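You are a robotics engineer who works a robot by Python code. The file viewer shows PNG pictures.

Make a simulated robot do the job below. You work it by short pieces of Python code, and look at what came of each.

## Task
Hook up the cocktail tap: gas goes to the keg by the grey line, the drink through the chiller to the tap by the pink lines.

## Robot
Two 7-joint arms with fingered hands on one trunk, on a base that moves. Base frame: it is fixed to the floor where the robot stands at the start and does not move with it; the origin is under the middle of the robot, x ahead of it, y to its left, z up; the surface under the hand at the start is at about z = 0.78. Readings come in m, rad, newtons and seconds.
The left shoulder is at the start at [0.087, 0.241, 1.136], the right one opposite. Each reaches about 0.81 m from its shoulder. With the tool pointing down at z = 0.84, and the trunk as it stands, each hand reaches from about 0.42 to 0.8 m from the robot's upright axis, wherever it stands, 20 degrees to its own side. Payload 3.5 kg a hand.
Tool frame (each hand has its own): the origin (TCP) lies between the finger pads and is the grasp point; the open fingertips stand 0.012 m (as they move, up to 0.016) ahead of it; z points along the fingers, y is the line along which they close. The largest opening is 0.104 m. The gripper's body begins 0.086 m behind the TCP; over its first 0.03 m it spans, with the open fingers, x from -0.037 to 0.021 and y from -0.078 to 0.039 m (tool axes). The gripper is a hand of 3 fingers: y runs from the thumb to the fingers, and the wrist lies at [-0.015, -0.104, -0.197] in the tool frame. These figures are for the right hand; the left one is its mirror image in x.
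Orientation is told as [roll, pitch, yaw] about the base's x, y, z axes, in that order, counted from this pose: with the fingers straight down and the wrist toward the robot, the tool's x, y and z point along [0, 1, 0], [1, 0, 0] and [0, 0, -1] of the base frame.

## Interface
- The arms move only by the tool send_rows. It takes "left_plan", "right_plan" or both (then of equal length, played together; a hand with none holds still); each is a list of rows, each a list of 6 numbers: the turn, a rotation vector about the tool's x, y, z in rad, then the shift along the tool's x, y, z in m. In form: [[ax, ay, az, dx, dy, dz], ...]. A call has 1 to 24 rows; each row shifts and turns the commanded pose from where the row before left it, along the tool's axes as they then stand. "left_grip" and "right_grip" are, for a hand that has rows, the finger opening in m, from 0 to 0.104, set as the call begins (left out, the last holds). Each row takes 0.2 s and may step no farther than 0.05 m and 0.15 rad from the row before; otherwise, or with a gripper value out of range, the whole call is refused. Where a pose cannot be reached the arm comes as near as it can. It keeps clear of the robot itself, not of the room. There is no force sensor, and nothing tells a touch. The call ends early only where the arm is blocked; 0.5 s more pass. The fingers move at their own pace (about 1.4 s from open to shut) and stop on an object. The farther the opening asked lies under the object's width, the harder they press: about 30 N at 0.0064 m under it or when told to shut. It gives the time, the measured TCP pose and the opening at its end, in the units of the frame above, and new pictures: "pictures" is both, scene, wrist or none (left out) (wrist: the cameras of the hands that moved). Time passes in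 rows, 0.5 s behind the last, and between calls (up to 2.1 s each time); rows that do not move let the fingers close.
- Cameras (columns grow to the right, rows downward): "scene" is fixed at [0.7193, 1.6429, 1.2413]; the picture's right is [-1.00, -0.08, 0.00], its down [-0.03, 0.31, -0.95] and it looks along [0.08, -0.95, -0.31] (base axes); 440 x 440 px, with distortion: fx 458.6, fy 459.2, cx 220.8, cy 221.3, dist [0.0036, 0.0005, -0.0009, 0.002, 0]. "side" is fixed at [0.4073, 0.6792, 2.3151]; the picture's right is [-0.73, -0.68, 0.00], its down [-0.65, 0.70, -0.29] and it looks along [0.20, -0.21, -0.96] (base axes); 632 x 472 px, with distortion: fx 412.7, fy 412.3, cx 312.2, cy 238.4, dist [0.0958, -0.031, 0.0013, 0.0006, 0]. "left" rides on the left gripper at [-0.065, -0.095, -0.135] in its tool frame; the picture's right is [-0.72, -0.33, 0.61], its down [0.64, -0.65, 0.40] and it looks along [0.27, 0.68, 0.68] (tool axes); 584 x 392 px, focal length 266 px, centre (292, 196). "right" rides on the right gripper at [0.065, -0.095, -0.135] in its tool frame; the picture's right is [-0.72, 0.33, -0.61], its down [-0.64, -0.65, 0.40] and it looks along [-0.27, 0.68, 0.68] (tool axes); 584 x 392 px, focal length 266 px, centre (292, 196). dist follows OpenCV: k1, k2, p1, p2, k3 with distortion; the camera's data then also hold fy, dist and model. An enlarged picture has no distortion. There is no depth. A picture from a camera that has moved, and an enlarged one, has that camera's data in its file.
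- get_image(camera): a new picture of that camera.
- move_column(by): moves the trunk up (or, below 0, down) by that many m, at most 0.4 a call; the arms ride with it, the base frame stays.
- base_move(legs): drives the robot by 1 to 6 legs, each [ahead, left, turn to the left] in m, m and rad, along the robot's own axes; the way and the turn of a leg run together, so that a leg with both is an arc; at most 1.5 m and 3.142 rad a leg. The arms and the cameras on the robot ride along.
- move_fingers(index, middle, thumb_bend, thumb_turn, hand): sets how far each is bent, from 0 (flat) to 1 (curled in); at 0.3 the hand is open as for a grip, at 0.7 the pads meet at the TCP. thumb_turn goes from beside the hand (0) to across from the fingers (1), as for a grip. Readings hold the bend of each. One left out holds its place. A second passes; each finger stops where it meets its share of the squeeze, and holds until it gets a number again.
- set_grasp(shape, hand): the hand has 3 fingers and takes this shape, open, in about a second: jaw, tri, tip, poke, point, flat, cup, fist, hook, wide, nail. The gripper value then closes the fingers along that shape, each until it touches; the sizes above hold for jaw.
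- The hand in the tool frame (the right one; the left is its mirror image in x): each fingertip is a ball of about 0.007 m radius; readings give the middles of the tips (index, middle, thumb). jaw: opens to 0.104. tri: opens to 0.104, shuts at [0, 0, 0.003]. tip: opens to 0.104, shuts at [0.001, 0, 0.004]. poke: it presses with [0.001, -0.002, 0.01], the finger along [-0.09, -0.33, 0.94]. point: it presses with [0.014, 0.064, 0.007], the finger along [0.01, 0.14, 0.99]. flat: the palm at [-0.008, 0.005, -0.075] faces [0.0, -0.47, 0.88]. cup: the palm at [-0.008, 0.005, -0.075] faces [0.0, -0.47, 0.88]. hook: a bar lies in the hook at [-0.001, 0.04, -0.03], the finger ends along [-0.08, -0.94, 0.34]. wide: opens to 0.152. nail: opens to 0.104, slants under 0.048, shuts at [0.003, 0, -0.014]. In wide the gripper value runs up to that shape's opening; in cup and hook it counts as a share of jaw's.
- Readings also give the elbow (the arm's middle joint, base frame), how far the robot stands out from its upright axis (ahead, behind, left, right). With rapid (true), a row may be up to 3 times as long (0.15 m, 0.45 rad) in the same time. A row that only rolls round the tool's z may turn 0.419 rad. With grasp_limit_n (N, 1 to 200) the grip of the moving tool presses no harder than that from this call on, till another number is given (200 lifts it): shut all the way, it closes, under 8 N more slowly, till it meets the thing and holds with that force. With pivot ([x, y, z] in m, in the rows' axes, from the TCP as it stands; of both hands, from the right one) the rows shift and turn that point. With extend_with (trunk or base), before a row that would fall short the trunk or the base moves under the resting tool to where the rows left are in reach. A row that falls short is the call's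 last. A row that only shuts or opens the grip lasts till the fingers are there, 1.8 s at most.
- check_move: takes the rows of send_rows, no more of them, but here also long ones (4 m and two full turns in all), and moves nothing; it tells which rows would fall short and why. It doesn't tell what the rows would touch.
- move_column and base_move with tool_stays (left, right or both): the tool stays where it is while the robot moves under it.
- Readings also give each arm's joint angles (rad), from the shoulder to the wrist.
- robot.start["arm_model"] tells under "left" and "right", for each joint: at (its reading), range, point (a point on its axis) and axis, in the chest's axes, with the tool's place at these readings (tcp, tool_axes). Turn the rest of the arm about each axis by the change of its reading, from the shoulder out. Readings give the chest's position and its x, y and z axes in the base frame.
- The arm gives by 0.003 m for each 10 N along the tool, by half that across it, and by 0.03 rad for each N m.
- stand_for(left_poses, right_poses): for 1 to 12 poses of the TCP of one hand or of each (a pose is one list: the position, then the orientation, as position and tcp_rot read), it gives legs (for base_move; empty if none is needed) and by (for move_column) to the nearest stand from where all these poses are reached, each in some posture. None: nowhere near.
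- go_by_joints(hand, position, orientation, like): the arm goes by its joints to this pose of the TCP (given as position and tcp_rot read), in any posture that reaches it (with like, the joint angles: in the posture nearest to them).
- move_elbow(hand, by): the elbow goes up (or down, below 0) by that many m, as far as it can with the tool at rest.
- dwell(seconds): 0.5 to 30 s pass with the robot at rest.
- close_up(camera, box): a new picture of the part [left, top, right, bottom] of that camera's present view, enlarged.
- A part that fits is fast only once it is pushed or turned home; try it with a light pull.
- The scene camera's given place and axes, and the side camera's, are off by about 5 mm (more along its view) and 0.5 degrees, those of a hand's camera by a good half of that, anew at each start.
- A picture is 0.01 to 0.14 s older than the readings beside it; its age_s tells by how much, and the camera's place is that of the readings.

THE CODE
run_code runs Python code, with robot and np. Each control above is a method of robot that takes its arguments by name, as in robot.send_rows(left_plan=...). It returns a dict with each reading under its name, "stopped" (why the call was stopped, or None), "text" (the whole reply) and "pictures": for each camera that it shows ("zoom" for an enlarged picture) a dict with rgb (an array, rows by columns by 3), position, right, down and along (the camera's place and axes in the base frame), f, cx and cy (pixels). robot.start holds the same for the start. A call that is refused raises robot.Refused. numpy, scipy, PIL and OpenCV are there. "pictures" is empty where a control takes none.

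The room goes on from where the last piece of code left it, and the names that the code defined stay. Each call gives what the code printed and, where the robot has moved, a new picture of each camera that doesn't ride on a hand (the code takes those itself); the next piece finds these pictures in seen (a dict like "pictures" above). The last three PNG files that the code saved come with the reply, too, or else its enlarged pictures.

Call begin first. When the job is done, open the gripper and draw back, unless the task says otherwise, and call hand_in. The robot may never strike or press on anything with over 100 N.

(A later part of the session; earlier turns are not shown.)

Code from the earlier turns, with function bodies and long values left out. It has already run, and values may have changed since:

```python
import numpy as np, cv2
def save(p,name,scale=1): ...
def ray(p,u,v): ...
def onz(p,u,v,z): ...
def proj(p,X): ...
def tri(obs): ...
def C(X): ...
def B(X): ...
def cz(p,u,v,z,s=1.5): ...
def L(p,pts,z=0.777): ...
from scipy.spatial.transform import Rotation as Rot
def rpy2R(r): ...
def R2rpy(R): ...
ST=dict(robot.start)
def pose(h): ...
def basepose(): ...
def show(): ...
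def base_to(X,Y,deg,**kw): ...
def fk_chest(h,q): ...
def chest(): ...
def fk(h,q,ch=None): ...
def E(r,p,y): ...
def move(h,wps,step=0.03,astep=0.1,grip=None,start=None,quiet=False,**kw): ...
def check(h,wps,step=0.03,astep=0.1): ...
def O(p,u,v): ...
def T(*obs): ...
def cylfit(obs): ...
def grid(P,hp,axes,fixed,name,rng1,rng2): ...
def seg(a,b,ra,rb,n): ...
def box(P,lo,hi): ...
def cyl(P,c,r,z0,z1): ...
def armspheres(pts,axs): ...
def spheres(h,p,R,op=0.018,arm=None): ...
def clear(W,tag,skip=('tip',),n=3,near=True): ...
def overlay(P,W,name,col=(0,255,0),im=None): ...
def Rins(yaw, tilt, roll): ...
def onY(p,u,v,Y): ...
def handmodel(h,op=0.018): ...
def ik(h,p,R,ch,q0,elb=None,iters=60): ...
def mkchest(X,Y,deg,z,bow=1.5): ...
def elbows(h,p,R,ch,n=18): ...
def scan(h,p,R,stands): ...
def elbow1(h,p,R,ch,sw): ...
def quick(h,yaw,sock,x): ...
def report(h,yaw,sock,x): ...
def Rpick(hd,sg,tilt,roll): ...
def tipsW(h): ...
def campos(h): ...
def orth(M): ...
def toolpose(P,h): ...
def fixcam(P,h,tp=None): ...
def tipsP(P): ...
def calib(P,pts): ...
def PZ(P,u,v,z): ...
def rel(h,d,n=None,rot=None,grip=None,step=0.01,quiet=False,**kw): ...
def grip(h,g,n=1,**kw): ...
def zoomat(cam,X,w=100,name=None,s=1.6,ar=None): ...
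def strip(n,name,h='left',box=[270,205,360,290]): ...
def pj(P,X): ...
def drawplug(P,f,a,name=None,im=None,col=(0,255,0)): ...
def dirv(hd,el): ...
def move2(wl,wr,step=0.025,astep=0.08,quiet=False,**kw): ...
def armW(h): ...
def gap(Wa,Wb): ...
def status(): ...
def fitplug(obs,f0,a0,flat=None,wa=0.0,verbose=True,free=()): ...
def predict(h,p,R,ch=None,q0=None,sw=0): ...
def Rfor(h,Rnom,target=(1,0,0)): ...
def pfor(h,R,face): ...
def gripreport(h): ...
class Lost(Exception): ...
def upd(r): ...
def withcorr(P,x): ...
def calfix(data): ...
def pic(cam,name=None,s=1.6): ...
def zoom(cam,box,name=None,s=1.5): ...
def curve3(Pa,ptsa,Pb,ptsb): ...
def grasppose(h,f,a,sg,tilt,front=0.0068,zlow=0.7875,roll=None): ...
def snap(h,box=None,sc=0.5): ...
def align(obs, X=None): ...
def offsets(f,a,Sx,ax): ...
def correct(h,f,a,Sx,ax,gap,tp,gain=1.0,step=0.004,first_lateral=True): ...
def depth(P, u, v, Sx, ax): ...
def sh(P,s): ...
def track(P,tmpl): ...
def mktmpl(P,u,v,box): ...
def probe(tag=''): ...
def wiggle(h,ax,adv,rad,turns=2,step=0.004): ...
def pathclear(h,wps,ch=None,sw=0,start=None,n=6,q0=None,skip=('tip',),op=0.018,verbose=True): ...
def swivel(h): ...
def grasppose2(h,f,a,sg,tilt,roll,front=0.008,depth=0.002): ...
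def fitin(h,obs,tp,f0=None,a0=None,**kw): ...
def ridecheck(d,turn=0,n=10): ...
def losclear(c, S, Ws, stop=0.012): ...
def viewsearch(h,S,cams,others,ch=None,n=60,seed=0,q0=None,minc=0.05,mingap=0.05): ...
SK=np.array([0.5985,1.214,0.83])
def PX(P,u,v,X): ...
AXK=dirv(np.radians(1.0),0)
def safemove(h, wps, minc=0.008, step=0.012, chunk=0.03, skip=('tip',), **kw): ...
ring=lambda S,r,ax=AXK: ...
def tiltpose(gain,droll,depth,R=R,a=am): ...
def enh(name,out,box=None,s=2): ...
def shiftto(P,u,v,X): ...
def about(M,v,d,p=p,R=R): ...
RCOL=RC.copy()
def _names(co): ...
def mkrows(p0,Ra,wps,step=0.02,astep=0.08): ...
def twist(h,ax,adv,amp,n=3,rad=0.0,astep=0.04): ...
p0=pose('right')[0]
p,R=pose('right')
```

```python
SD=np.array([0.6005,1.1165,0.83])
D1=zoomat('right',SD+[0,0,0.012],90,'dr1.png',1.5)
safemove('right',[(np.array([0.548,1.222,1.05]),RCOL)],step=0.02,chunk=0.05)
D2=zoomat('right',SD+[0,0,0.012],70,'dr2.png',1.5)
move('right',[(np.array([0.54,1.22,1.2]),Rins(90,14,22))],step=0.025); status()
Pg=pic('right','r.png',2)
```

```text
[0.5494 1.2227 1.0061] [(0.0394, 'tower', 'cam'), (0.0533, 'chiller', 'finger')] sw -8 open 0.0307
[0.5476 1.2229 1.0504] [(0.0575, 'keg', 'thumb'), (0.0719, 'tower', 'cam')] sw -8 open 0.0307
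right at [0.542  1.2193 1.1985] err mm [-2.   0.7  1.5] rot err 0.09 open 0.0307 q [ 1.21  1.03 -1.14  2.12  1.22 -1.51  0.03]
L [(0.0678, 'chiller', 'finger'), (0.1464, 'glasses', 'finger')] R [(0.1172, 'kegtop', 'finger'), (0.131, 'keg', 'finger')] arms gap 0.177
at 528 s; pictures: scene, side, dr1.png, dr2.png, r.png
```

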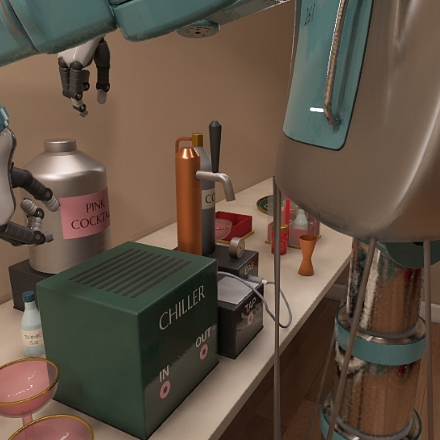

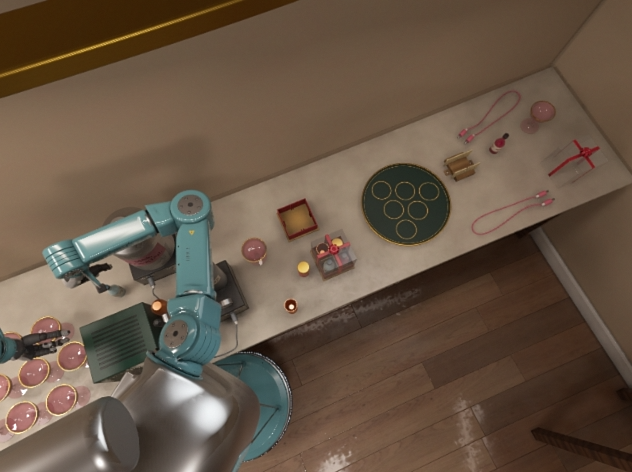

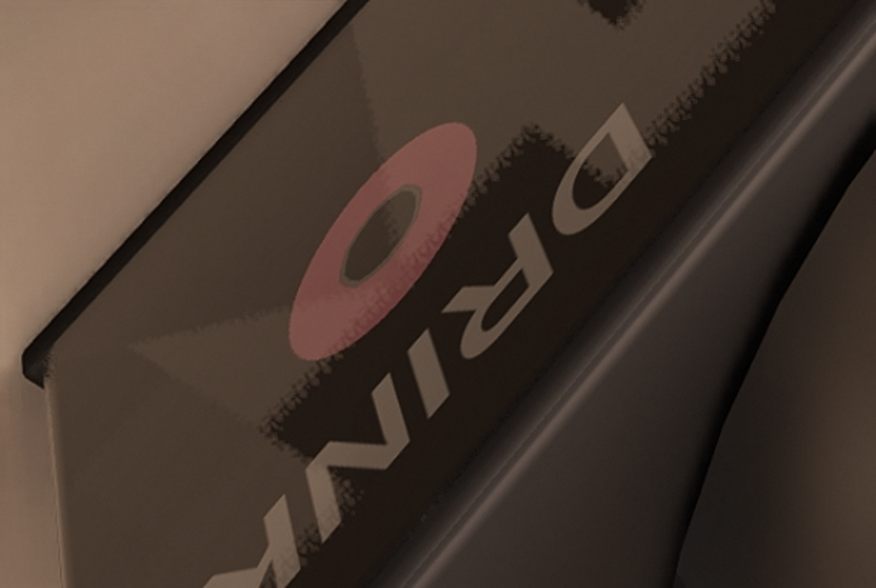

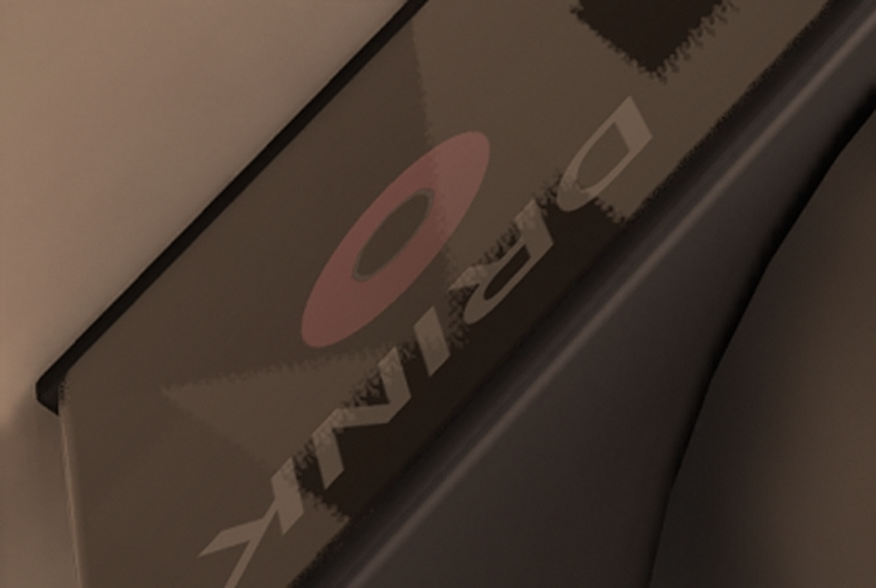

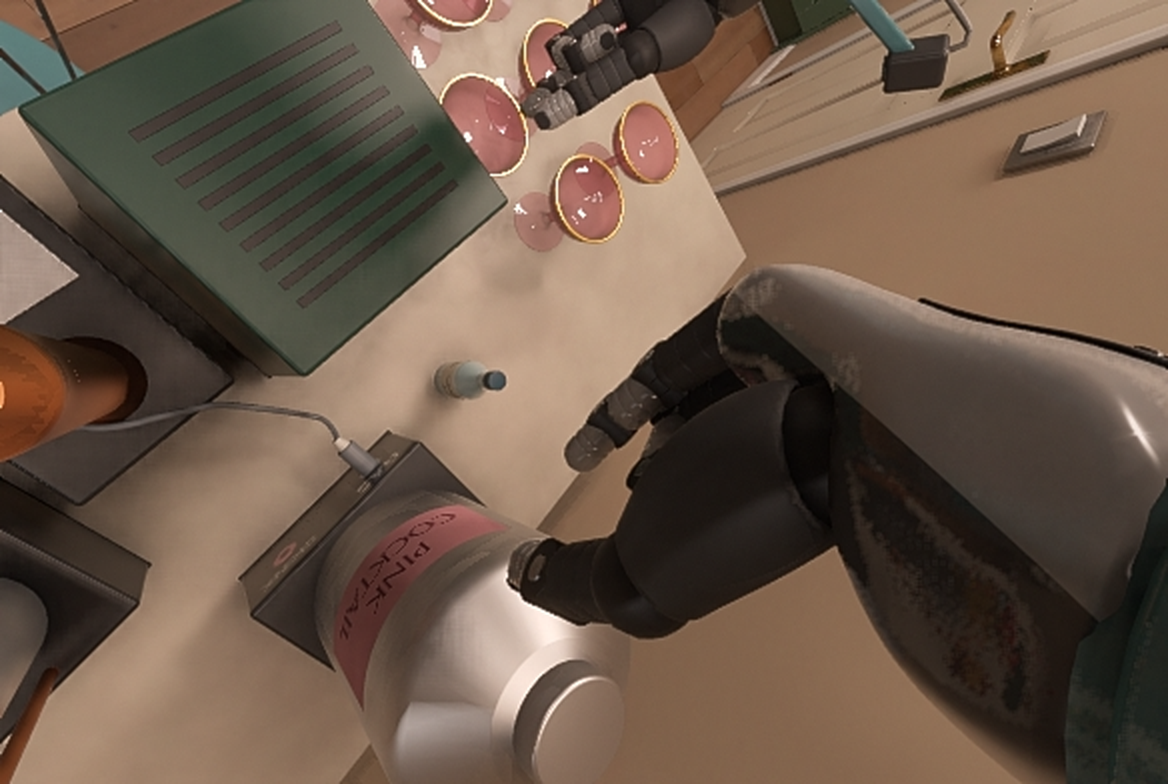

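```python
print(T((D1,381,237),(D2,393,235)),PZ(D1,381,237,0.83),PZ(D2,393,235,0.83))
c=PX(D1,381,237,0.6005); print('hole',np.linalg.norm(PX(D1,415,190,0.6005)-c),np.linalg.norm(PX(D1,346,282,0.6005)-c))
upd(robot.move_column(by=0.12)); status()
ridecheck([-0.24,0,0])
r=base_to(-0.18,1.17,39.3); print(r['stopped'],basepose()); status()
def ready(h,d=0.42,s=0.2,dz=-0.3,yaw=0):
    b=basepose(); Rz=Rot.from_euler('z',b[2]).as_matrix()
    return np.array([b[0],b[1],chest()[0][2]+dz])+Rz@[d,s if h=='left' else -s,0],E(0,0,np.degrees(b[2])+yaw)
wl=[ready('left')]; wr=[ready('right')]
pathclear('left',wl,sw=-20,skip=()); pathclear('right',wr,sw=-20,skip=())
print(wl,wr)
```

```text
(array([0.5924, 1.1176, 0.8405]), array([0.6, 0.6])) [0.5971 1.1144 0.83  ] [0.5966 1.116  0.83  ]
hole 0.0051078893089776 0.0049246798136111485
L [(0.1865, 'chiller', 'finger'), (0.2549, 'tower', 'thumb')] R [(0.2046, 'kegtop', 'finger'), (0.2185, 'tower', 'finger')] arms gap 0.179
left (0.1865, 'chiller', 'finger', np.float64(0.0))
right (0.1512, 'handle2', 'tip', np.float64(0.7))
None [-0.1821  1.1587  0.6931]
L [(0.2097, 'chiller', 'finger'), (0.2812, 'glasses', 'finger')] R [(0.1626, 'handle2', 'finger'), (0.2114, 'tower', 'finger')] arms gap 0.178
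[0.013 1.581 1.248] (0.2383, 'chiller', 'finger') ikerr 0.0 q [ 0.78  0.89 -1.05  2.23  0.53 -1.47  1.14]
[0.269 1.273 1.248] (0.1491, 'handle2', 'tip') ikerr 0.0 q [ 0.79  0.89 -1.05  2.23  0.53 -1.48  1.15]
[(array([0.0132, 1.5809, 1.2479]), array([[-0.6389,  0.7693,  0.    ],
       [ 0.7693,  0.6389,  0.    ],
       [ 0.    ,  0.    , -1.    ]]))] [(array([0.2688, 1.2732, 1.2479]), array([[-0.6389,  0.7693,  0.    ],
       [ 0.7693,  0.6389,  0.    ],
       [ 0.    ,  0.    , -1.    ]]))]
at 532 s; pictures: scene, side
```

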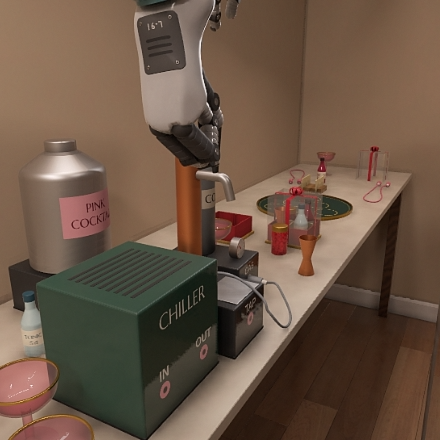

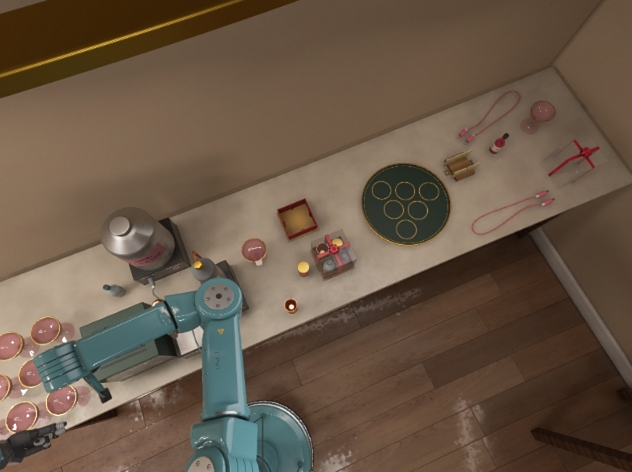

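```python
move('left',wl,step=0.04,astep=0.12); move('right',wr,step=0.04,astep=0.12)
upd(robot.set_grasp(shape='jaw',hand='left')); upd(robot.set_grasp(shape='jaw',hand='right'))
ridecheck([0,0,0],turn=-39.7)
r=base_to(-0.182,1.1587,0); print(r['stopped'],basepose()); status()
Zg=zoomat('scene',[0.3,1.08,0.85],110,'zg.png',1.8)
ridecheck([0.03,-1.19,0],n=30)
r=base_to(-0.15,-0.03,0); print(r['stopped'],basepose()); status(); print(ST['stands out'],pose('right')[0],pose('left')[0])
Pr=pic('right','r.png',2)
Zb=zoomat('side',[0.32,-0.16,0.79],110,'zb.png',1.6)
```

```text
left at [0.0116 1.5798 1.2486] err mm [ 1.6  1.2 -0.7] rot err 0.24 open 0.0255 q [ 0.95  0.94 -1.23  2.23  0.57 -1.42  1.24]
right at [0.2696 1.2731 1.2477] err mm [-0.8  0.1  0.2] rot err 0.21 open 0.0307 q [ 0.64  0.83 -0.87  2.22  0.48 -1.53  1.04]
left (0.2339, 'handle2', 'finger', np.float64(1.0))
right (0.0735, 'handle2', 'tip', np.float64(0.4))
None [-0.1782  1.1593 -0.0089]
L [(0.2322, 'handle2', 'finger'), (0.2595, 'handle', 'finger')] R [(0.189, 'handle2', 'finger'), (0.2206, 'handle', 'finger')] arms gap 0.232
left (0.0995, 'handle2', 'finger', np.float64(0.2))
right (0.1046, 'wallR', 'elbow', np.float64(1.0))
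None [-0.1579 -0.0257 -0.0249]
L [(0.4498, 'tray', 'finger'), (0.4623, 'counter', 'finger')] R [(0.1021, 'wallR', 'elbow'), (0.3461, 'giftR', 'finger')] arms gap 0.231
[0.493, 0.24, 0.534, 0.522] [ 0.255  -0.2387  1.2464] [0.2621 0.1626 1.2495]
at 549 s; pictures: scene, side, zg.png, r.png, zb.png
```

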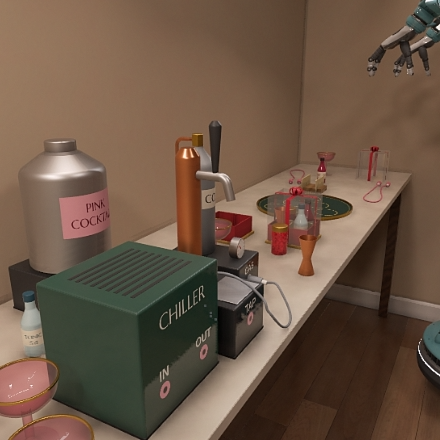

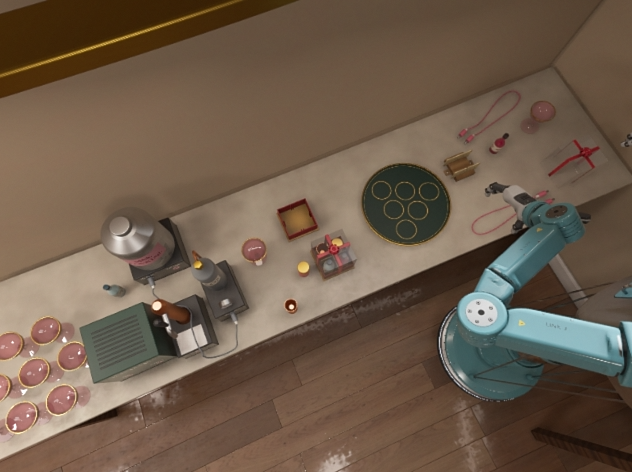

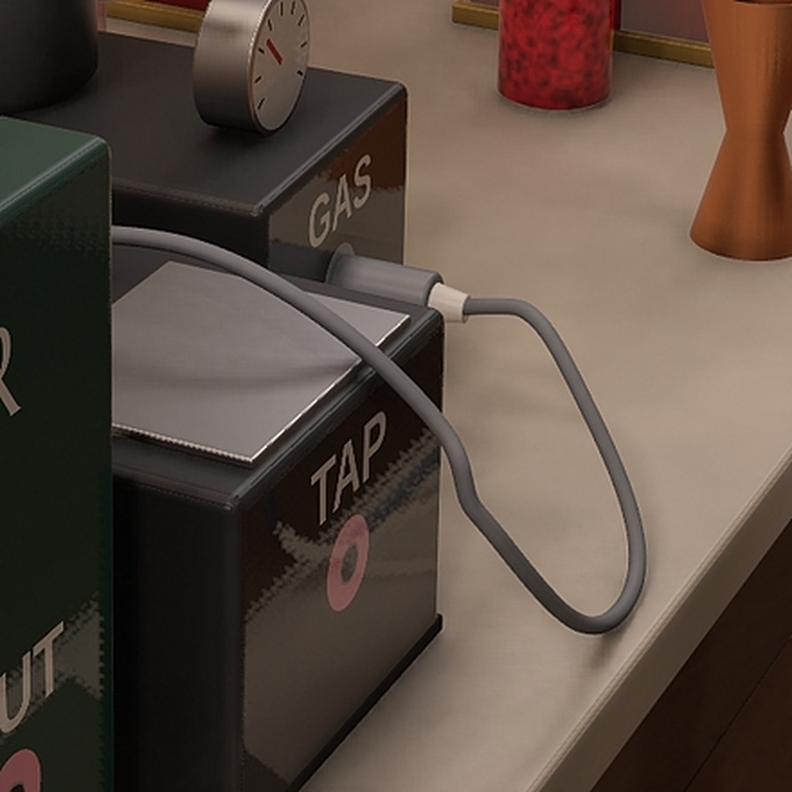

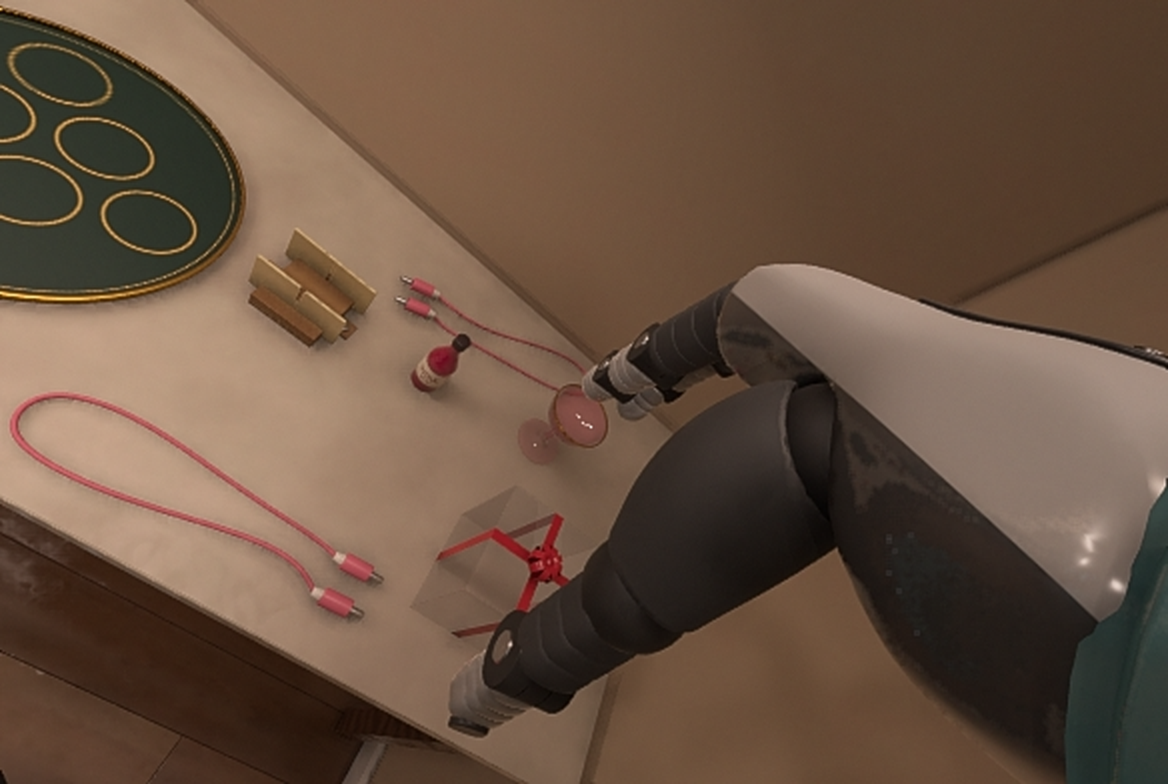

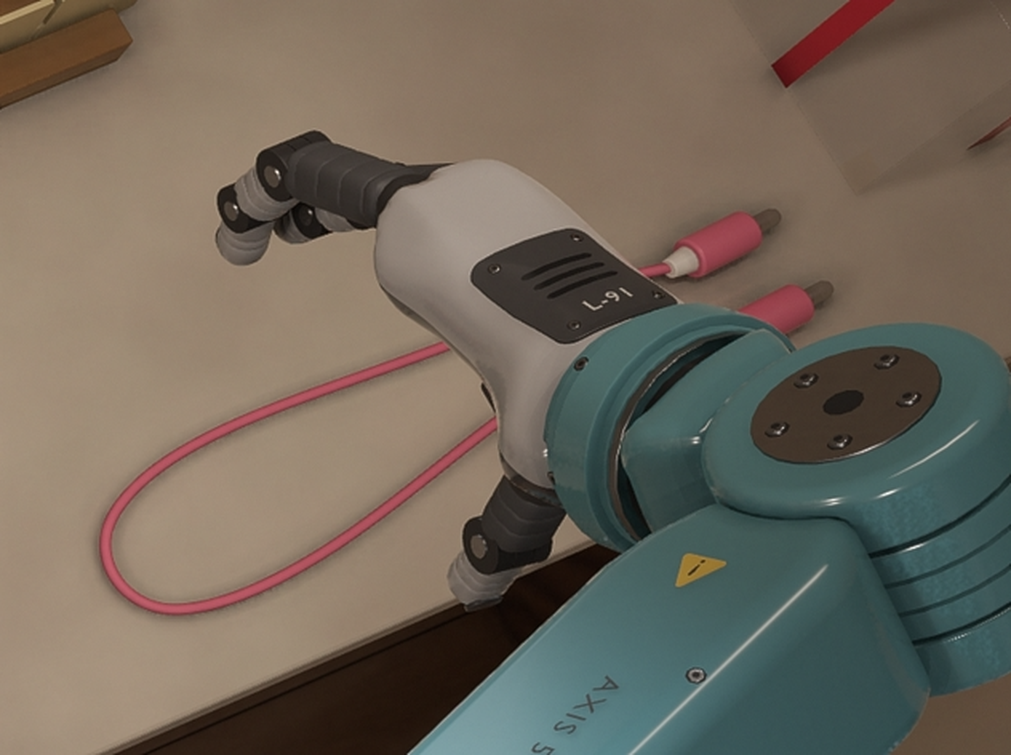

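```python
ridecheck([0,0,-0.29])
upd(robot.move_column(by=-0.29)); status()
wr=[(np.array([0.33,-0.315,0.90]),Rpick(-90,1,5,-4))]
pathclear('right',wr,sw=swivel('right')[1],skip=())
move('right',wr,step=0.025,grip=0.03); status()
Pr=pic('right','r.png',2)
A1=zoomat('right',[0.299,-0.298,0.789],95,'a1.png',1.5)
A2=zoomat('right',[0.337,-0.298,0.789],95,'a2.png',1.5)
```

```text
left (0.1663, 'tray', 'tip', np.float64(1.0))
right (0.1021, 'wallR', 'elbow', np.float64(0.0))
L [(0.1671, 'tray', 'finger'), (0.1724, 'counter', 'finger')] R [(0.125, 'wallR', 'elbow'), (0.1309, 'giftR', 'finger')] arms gap 0.232
[ 0.33  -0.315  0.9  ] (0.0444, 'giftR', 'finger') ikerr 0.0 q [ 0.37  0.68 -0.44  1.99  0.31 -1.31  0.57]
right at [ 0.3297 -0.3137  0.8997] err mm [ 0.3 -1.3  0.3] rot err 0.36 open 0.0354 q [ 0.44  0.77 -0.57  1.99  0.35 -1.28  0.68]
L [(0.1663, 'tray', 'finger'), (0.1721, 'counter', 'finger')] R [(0.0457, 'giftR', 'finger'), (0.1076, 'wallR', 'elbow')] arms gap 0.312
at 558 s; pictures: scene, side, r.png, a1.png, a2.png
```

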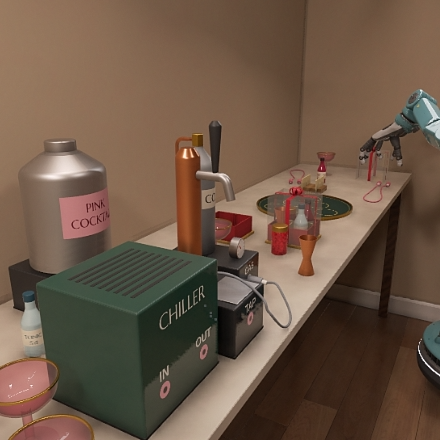

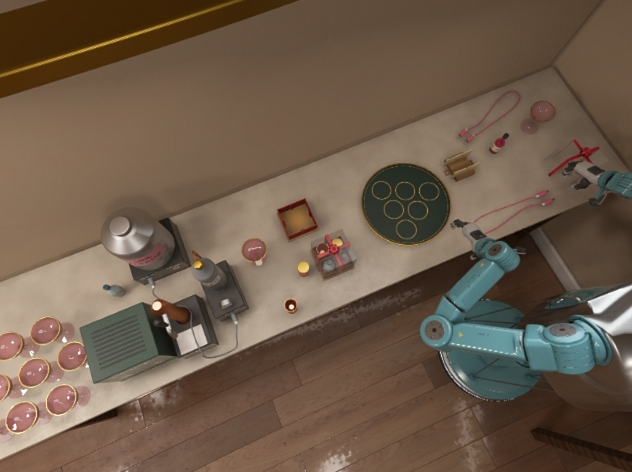

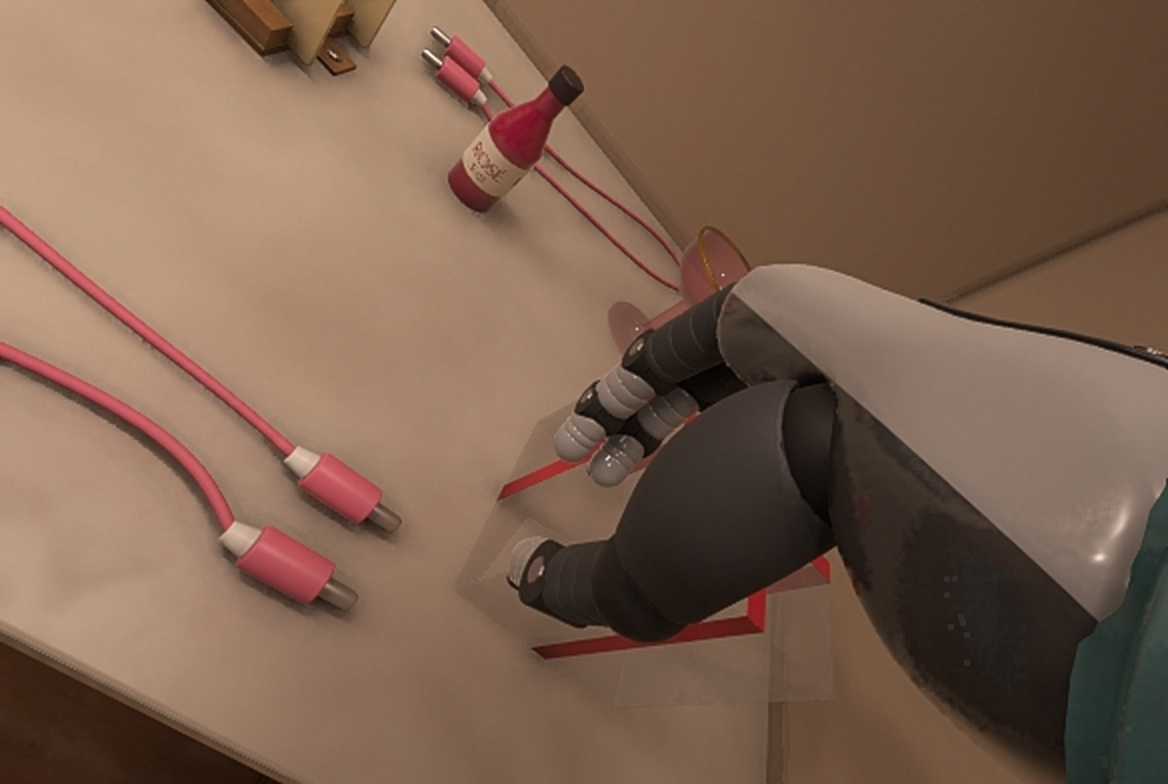

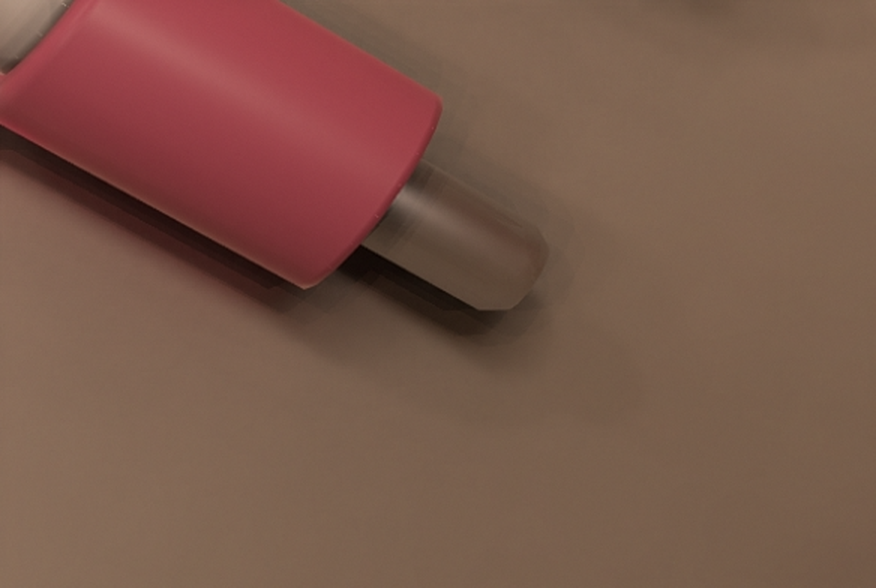

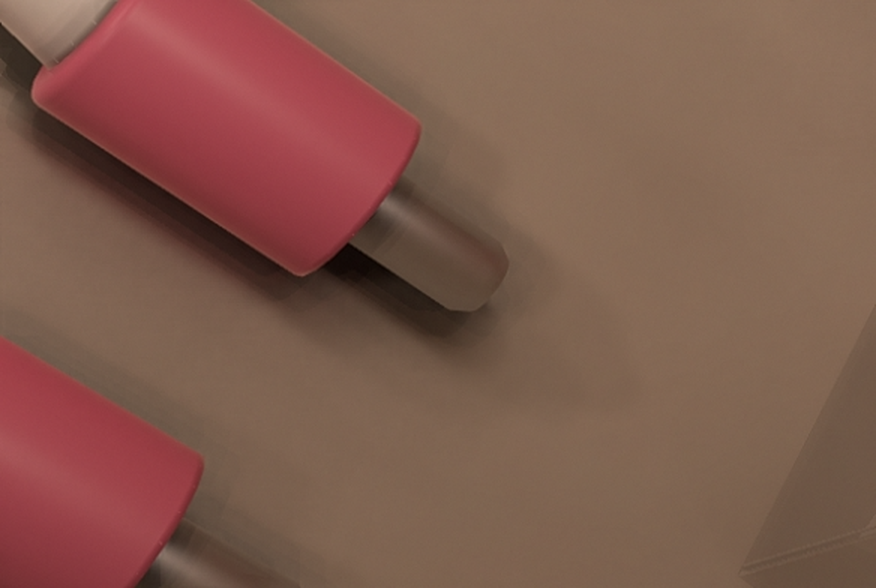

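```python
A1=zoom('right',[100,240,200,320],'a1.png',1.5)
A2=zoom('right',[130,205,230,285],'a2.png',1.5)
move('right',[(np.array([0.36,-0.30,0.87]),Rpick(-75,1,14,-4))],step=0.02); status()
A3=zoomat('right',[0.30,-0.28,0.79],100,'a3.png',1.5)
```

```text
right at [ 0.3606 -0.3001  0.8701] err mm [-0.6  0.1 -0.1] rot err 0.39 open 0.0287 q [ 0.52  0.72 -0.71  1.83  0.3  -1.11  0.44]
L [(0.1664, 'tray', 'finger'), (0.172, 'counter', 'finger')] R [(0.0668, 'giftR', 'finger'), (0.0828, 'counter', 'finger')] arms gap 0.323
at 563 s; pictures: scene, side, a1.png, a2.png, a3.png
```

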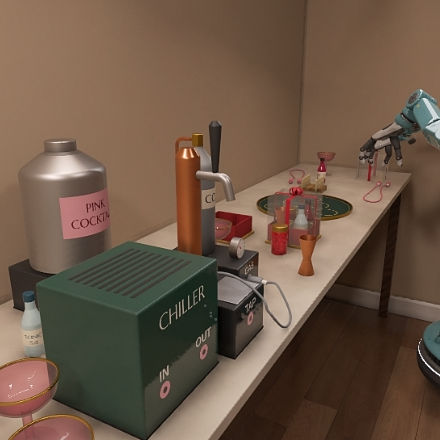

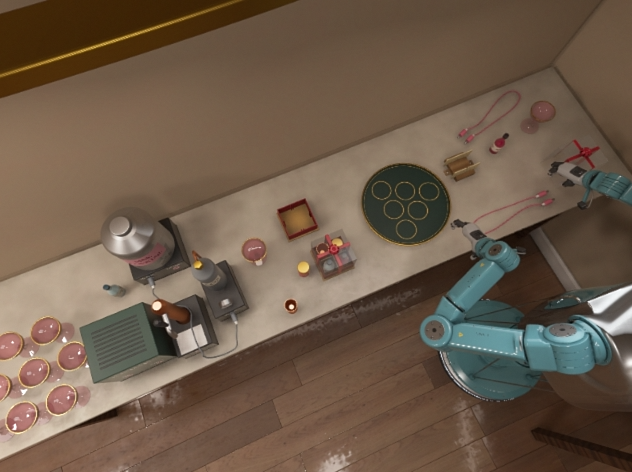

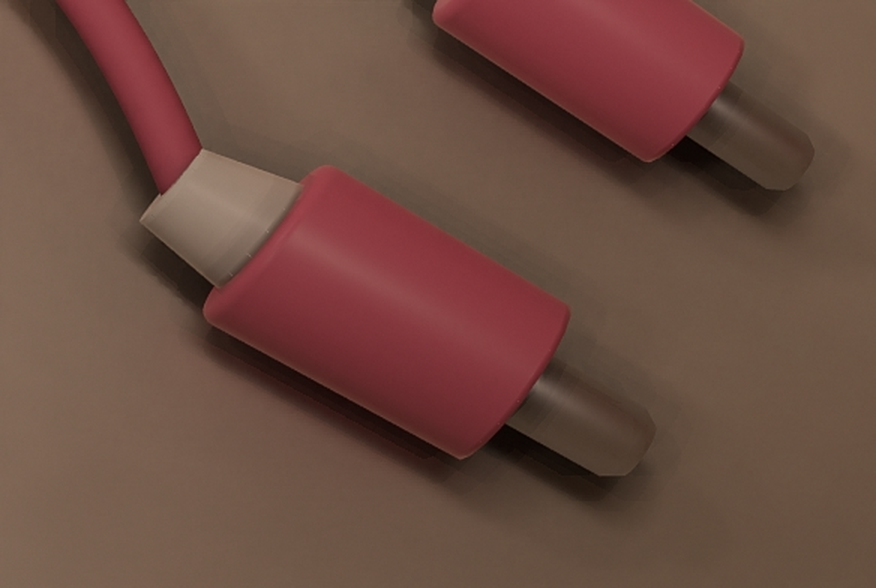

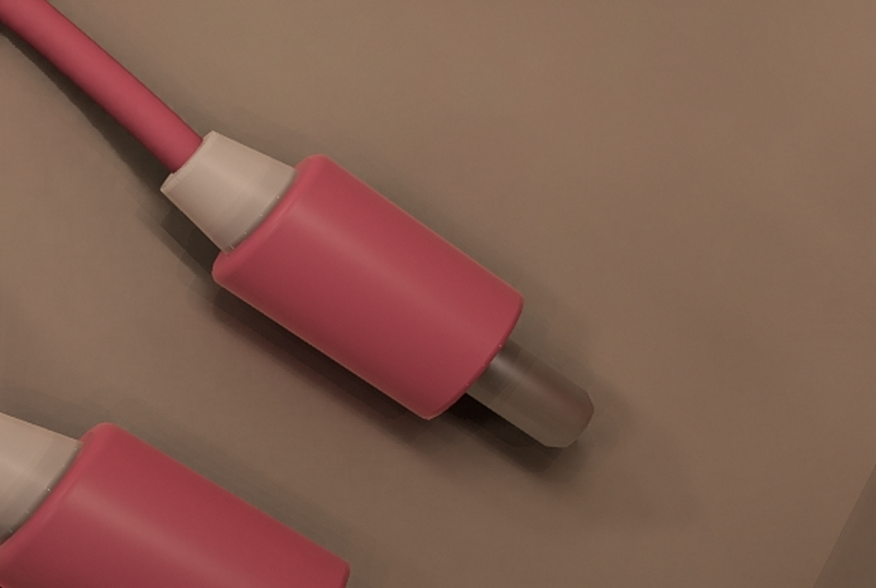

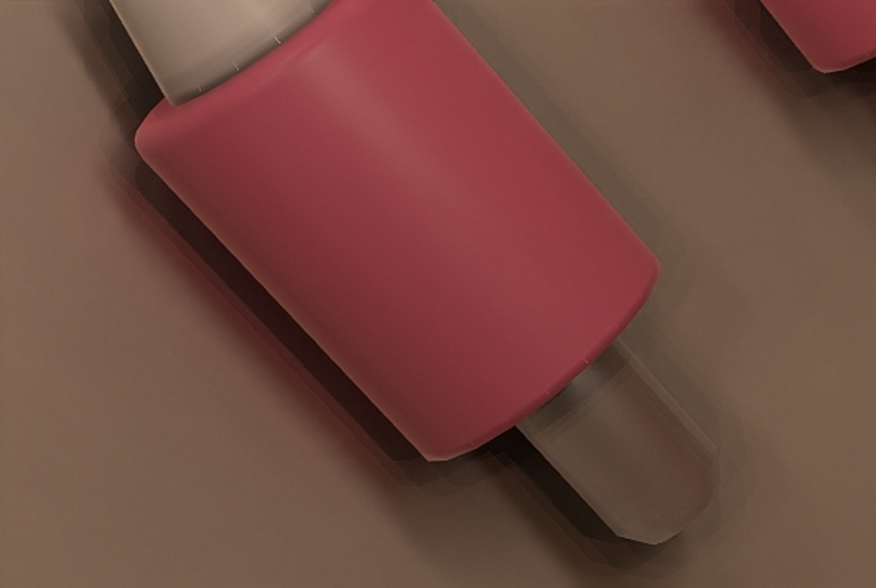

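```python
z0=0.79
def dd(P,a,b,z=z0): return np.linalg.norm(PZ(P,*a,z)-PZ(P,*b,z))
print('len',dd(A1,(265,238),(518,387)),'pin len',dd(A1,(518,387),(643,457)),'collar',dd(A1,(172,186),(262,236)))
obsN=[(A1,'b',345,172),(A1,'b',560,299),(A1,'b',215,325),(A1,'b',452,455),(A1,'fc',563,335),(A1,'fc',500,430),(A1,'rc',322,166),(A1,'rc',204,310),
      (A3,'b',445,17),(A3,'b',650,252),(A3,'b',145,160),(A3,'b',420,453),(A3,'fc',630,326),(A3,'fc',490,441)]
pinN=[(A1,'p',560,360),(A1,'p',640,405),(A1,'p',510,426),(A1,'p',592,473),(A3,'p',630,348),(A3,'p',712,440),(A3,'p',525,437),(A3,'p',612,530)]
for PR in (0.009,0.0095,0.01,0.0105):
    for PINR in (0.004,0.0045):
        print(PR,PINR,end=' '); f,a=fitplug(obsN+pinN,[0.3,-0.295,0.79],[0,-1,0])
```

```text
len 0.030412941688392904 pin len 0.016087541819403587 collar 0.009873825691243893
0.009 0.004 face [ 0.3009 -0.2864  0.7952] axis [ 0.1018 -0.9897 -0.1009] heading -84.1 elev -5.8 rms mm 0.27 shift []
0.009 0.0045 face [ 0.3017 -0.2863  0.7927] axis [ 0.1315 -0.972  -0.1948] heading -82.3 elev -11.2 rms mm 0.4 shift []
0.0095 0.004 face [ 0.2989 -0.2869  0.8014] axis [-0.0114 -0.9708  0.2398] heading -90.7 elev 13.9 rms mm 0.61 shift []
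0.0095 0.0045 face [ 0.2993 -0.2871  0.8003] axis [-0.0095 -0.9721  0.2342] heading -90.6 elev 13.5 rms mm 0.72 shift []
0.01 0.004 face [ 0.2999 -0.2875  0.7985] axis [-0.0117 -0.9707  0.2399] heading -90.7 elev 13.9 rms mm 0.82 shift []
0.01 0.0045 face [ 0.3003 -0.2878  0.7972] axis [-0.01   -0.9719  0.2351] heading -90.6 elev 13.6 rms mm 0.89 shift []
0.0105 0.004 face [ 0.301  -0.2882  0.7952] axis [-0.0119 -0.9707  0.2399] heading -90.7 elev 13.9 rms mm 1.04 shift []
0.0105 0.0045 face [ 0.3014 -0.2884  0.7942] axis [-0.0106 -0.9716  0.2364] heading -90.6 elev 13.7 rms mm 1.09 shift []
at 563 s; pictures: none, as the robot has not moved
```

```python
PR=0.009; PINR=0.004; PLn=0.030
fN,aN=fitplug(obsN+pinN,[0.3,-0.29,0.789],[0.05,-1,0],flat=0.789)
f_,a_=fitplug(obsN+pinN,[0.3,-0.29,0.789],[0.05,-1,0],flat=0.789,free=(A3,))
f_,a_=fitplug(obsN+pinN,fN,aN,wa=0.05)
obsF=[(A2,'b',335,163),(A2,'b',515,289),(A2,'b',222,287),(A2,'b',420,415),(A2,'fc',516,322),(A2,'fc',465,393),(A2,'rc',312,155),(A2,'rc',212,270),(A2,'p',512,343),(A2,'p',582,390),(A2,'p',472,397),(A2,'p',540,444)]
fF,aF=fitplug(obsF,[0.337,-0.29,0.789],[0.05,-1,0],flat=0.789)
drawplug(A1,fN,aN,'d1.png'); drawplug(A3,fN,aN,'d3.png')
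print(T((A1,322,166),(Pr,270,527)) if False else '')
strandF=np.array([PZ(Pr,u,v,0.7828) for u,v in [(292,450),(250,418),(200,375),(140,327),(70,270),(2,213)]]); strandN=np.array([PZ(Pr,u,v,0.7828) for u,v in [(228,525),(205,480),(160,435),(100,397),(2,350)]])
print(strandF,strandN)
```

```text
face [ 0.3031 -0.2885  0.789 ] axis [ 0.0716 -0.9974 -0.0011] heading -85.9 elev -0.1 rms mm 0.35 shift []
face [ 0.3028 -0.2881  0.789 ] axis [ 0.0695 -0.9976 -0.0004] heading -86.0 elev -0.0 rms mm 0.13 shift [[-0.5759  1.2288 -0.1568]]
face [ 0.3013 -0.2874  0.7944] axis [ 0.0707 -0.9975 -0.0014] heading -85.9 elev -0.1 rms mm 0.24 shift []
face [ 0.3402 -0.2858  0.789 ] axis [ 0.0529 -0.9986 -0.0008] heading -87.0 elev -0.0 rms mm 0.23 shift []

[[ 0.3427 -0.2449  0.7828]
 [ 0.3428 -0.2237  0.7828]
 [ 0.3445 -0.1986  0.7828]
 [ 0.3453 -0.1715  0.7828]
 [ 0.3464 -0.1421  0.7828]
 [ 0.3479 -0.1152  0.7828]] [[ 0.3038 -0.247   0.7828]
 [ 0.3124 -0.2295  0.7828]
 [ 0.3164 -0.2069  0.7828]
 [ 0.3153 -0.1844  0.7828]
 [ 0.3097 -0.1555  0.7828]]
at 563 s; pictures: d1.png, d3.png
```

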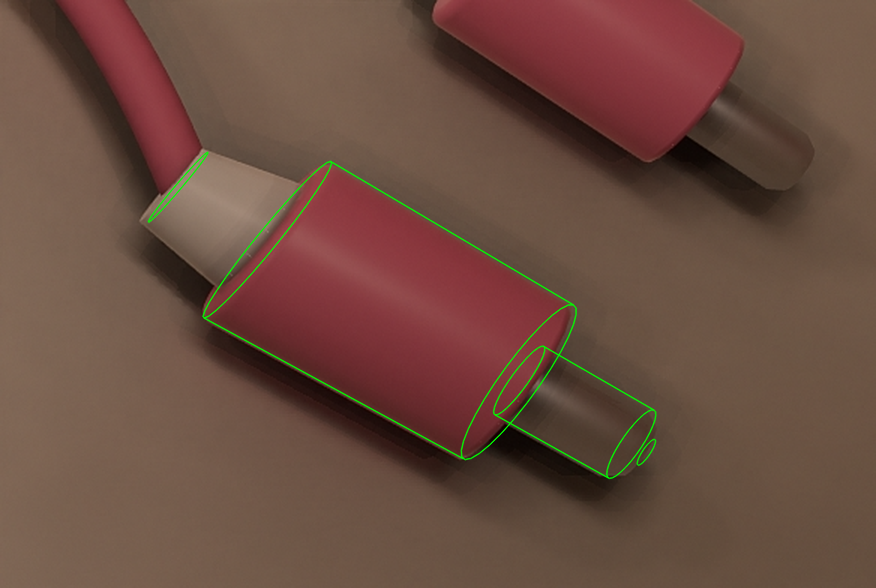

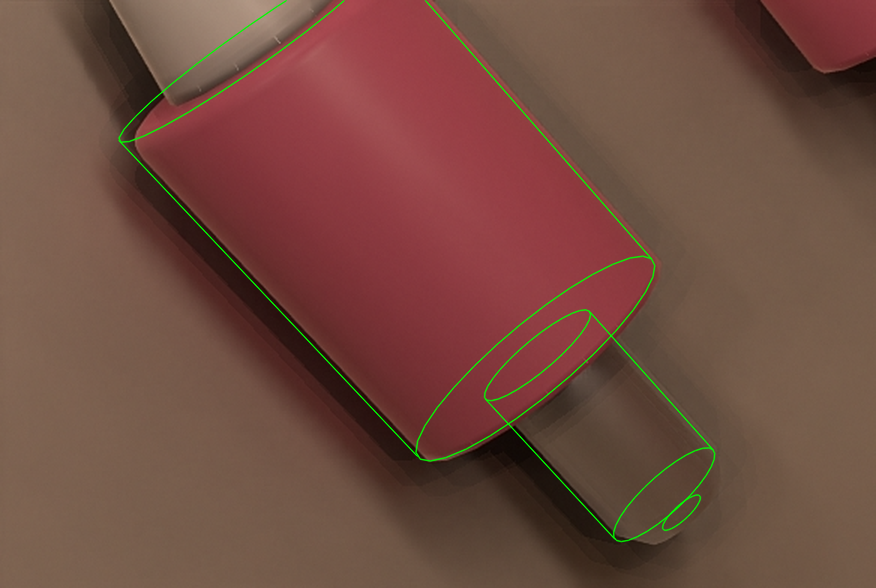

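```python
for tl in (6,10,14,18):
    for ro in (-5,10,25):
        o=[]
        for nm,X,Y in (('OUT',0.281,1.262),('TAP',0.262,1.132),('IN',0.281,1.366)):
            W,tag=spheres('right',np.array([X,Y,0.832]),Rins(90,tl,ro)); o.append(clear(W,tag,n=1,skip=('tip','finger'))[0])
        print(tl,ro,o)
pg,Rg=grasppose('right',fN,aN,1,12,front=0.0075)
```

```text
6 -5 [(-0.0103, 'handle', 'wrist'), (0.0178, 'tapbase', 'thumb'), (-0.0125, 'chiller', 'flange')]
6 10 [(-0.0081, 'chiller', 'flange'), (0.0178, 'tapbase', 'thumb'), (-0.0081, 'chiller', 'flange')]
6 25 [(-0.0027, 'chiller', 'flange'), (0.0087, 'handle', 'wrist'), (-0.0027, 'chiller', 'flange')]
10 -5 [(0.0035, 'handle', 'wrist'), (0.0182, 'tapbase', 'thumb'), (-0.0027, 'chiller', 'flange')]
10 10 [(0.0003, 'chiller', 'flange'), (0.0182, 'tapbase', 'thumb'), (0.0003, 'chiller', 'flange')]
10 25 [(0.0037, 'chiller', 'flange'), (0.0182, 'tapbase', 'thumb'), (0.0037, 'chiller', 'flange')]
14 -5 [(0.0154, 'chiller', 'palm'), (0.0186, 'tapbase', 'thumb'), (0.0072, 'chiller', 'flange')]
14 10 [(0.0093, 'chiller', 'flange'), (0.0186, 'tapbase', 'thumb'), (0.0093, 'chiller', 'flange')]
14 25 [(0.0116, 'chiller', 'flange'), (0.0186, 'tapbase', 'thumb'), (0.0116, 'chiller', 'flange')]
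18 -5 [(0.0179, 'chiller', 'thumb'), (0.0189, 'tapbase', 'thumb'), (0.0171, 'chiller', 'flange')]
18 10 [(0.0179, 'chiller', 'thumb'), (0.0189, 'tapbase', 'thumb'), (0.0179, 'chiller', 'thumb')]
18 25 [(0.0179, 'chiller', 'thumb'), (0.0189, 'tapbase', 'thumb'), (0.0179, 'chiller', 'thumb')]
roll -4.0 tips z [0.7875 0.7907 0.788 ] along [-0.0238 -0.0075 -0.0189]
at 563 s; pictures: none, as the robot has not moved
```

```python
side=np.cross([0,0,1],aN); pg2=pg-side*0.003
print(pg,pg2,side)
wr=[(pg2+[0,0,0.06],Rg),(pg2+[0,0,0.022],Rg)]
pathclear('right',wr+[(pg2,Rg)],sw=swivel('right')[1])
move('right',wr,step=0.015)
move('right',[(pg2+[0,0,0.022],Rg)],step=0.015)
print(ST['right_opening'],tipsW('right'))
G0=zoom('right',[200,170,375,300],'g0.png',1.5)
drawplug(G0,fN,aN,'g0d.png')
```

```text
[ 0.3015 -0.2695  0.7915] [ 0.2985 -0.2697  0.7915] [ 0.9974  0.0716 -0.    ]
[ 0.299 -0.27   0.852] (0.0644, 'counter', 'finger') ikerr 0.0 q [ 0.43  0.71 -0.82  2.    0.08 -1.3   0.79]
[ 0.299 -0.27   0.814] (0.0264, 'counter', 'finger') ikerr 0.0 q [ 0.4   0.68 -0.85  1.9   0.02 -1.2   0.82]
[ 0.299 -0.27   0.792] (0.0044, 'counter', 'finger') ikerr 0.0 q [ 0.38  0.66 -0.86  1.83 -0.02 -1.14  0.84]
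right at [ 0.2972 -0.2704  0.8135] err mm [1.3 0.8 0. ] rot err 0.22 open 0.0287 q [ 0.31  0.62 -0.72  1.9  -0.01 -1.2   0.72]
right at [ 0.2979 -0.2688  0.8128] err mm [ 0.6 -0.8  0.7] rot err 0.17 open 0.0287 q [ 0.31  0.62 -0.72  1.9  -0.01 -1.2   0.72]
0.0287 [[ 0.3196 -0.2617  0.8093  0.007 ]
 [ 0.3198 -0.2793  0.8121  0.007 ]
 [ 0.2749 -0.2714  0.8084  0.007 ]]
at 567 s; pictures: scene, side, g0.png, g0d.png
```

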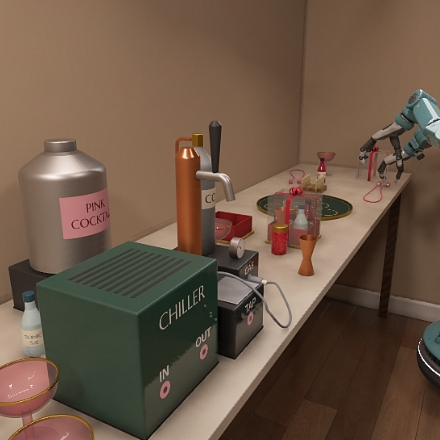

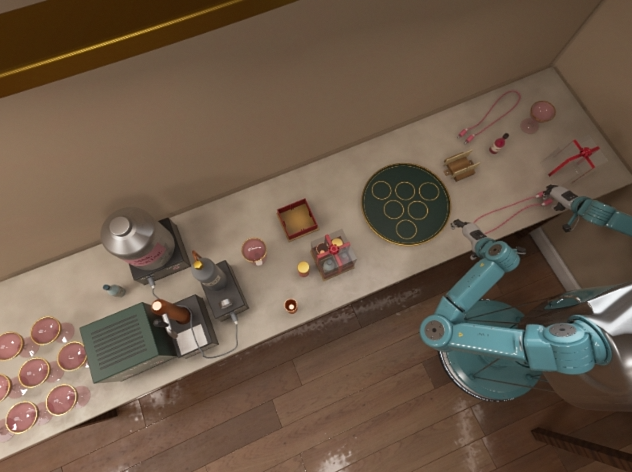

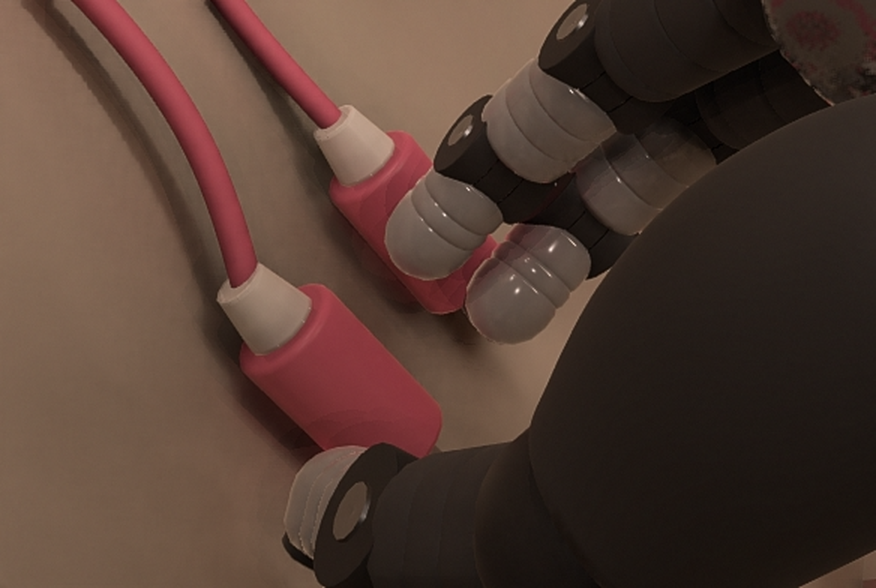

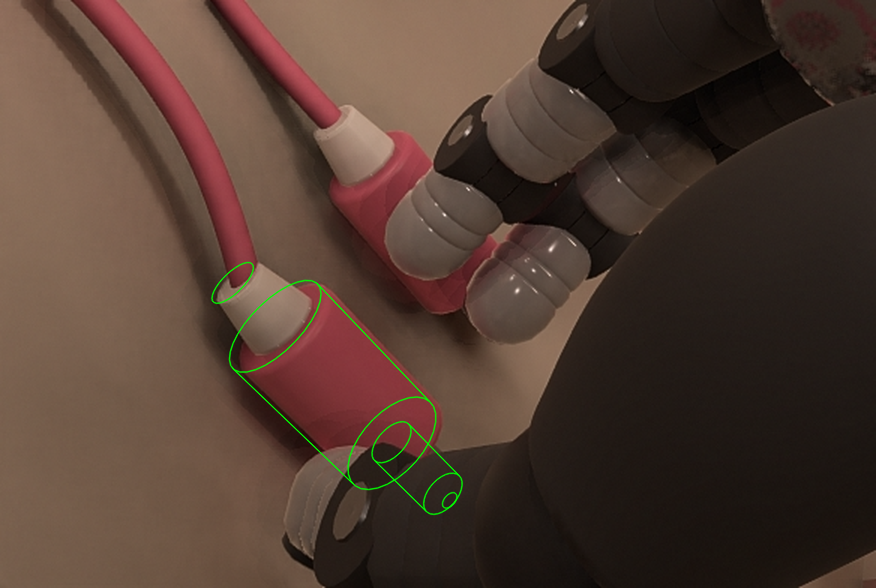

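```python
ob=[(G0,'b',340,298),(G0,'b',432,400),(G0,'b',248,376),(G0,'b',315,442),(G0,'rc',315,284),(G0,'rc',240,355),(G0,'fc',441,425),(G0,-0.040,238,283)]
fN2,aN2=fitplug(ob,fN,aN,flat=0.789,wa=0.003)
pg,Rg=grasppose('right',fN2,aN2,1,12,front=0.0075,zlow=0.787); pg2=pg-side*0.003
move('right',[(pg2+[0,0,0.012],Rg),(pg2,Rg)],start=G0['tp'],step=0.005)
print(tipsW('right'))
G0=zoom('right',[215,180,375,300],'g0.png',1.3)
grip('right',0.0,1,grasp_limit_n=10)
upd(robot.dwell(seconds=0.5)); print(ST['right_opening'],ST['right_fingertips'])
G1=zoom('right',[230,195,375,305],'g1.png',1.5)
```

```text
face [ 0.3039 -0.2897  0.789 ] axis [ 0.0645 -0.9979  0.0002] heading -86.3 elev 0.0 rms mm 0.16 shift []
roll -4.0 tips z [0.787  0.7902 0.7875] along [-0.0238 -0.0075 -0.0189]
right at [ 0.2994 -0.2696  0.7936] err mm [ 0.1 -1.2 -2.6] rot err 0.22 open 0.0295 q [ 0.3   0.6  -0.73  1.83 -0.04 -1.14  0.73]
[[ 0.321  -0.2625  0.7901  0.007 ]
 [ 0.3212 -0.2801  0.7929  0.007 ]
 [ 0.2765 -0.2735  0.7895  0.007 ]]
right open 0.0115 tips [[0.0069, 0.011, 0.0039], [-0.0102, 0.0115, 0.0041], [-0.0016, -0.0165, 0.0033]] bend [0.68, 0.67, 0.64, 1.0]
0.0114 [[0.0069, 0.011, 0.0039], [-0.0102, 0.0115, 0.0041], [-0.0016, -0.0165, 0.0033]]
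at 574 s; pictures: scene, side, g0.png, g1.png
```

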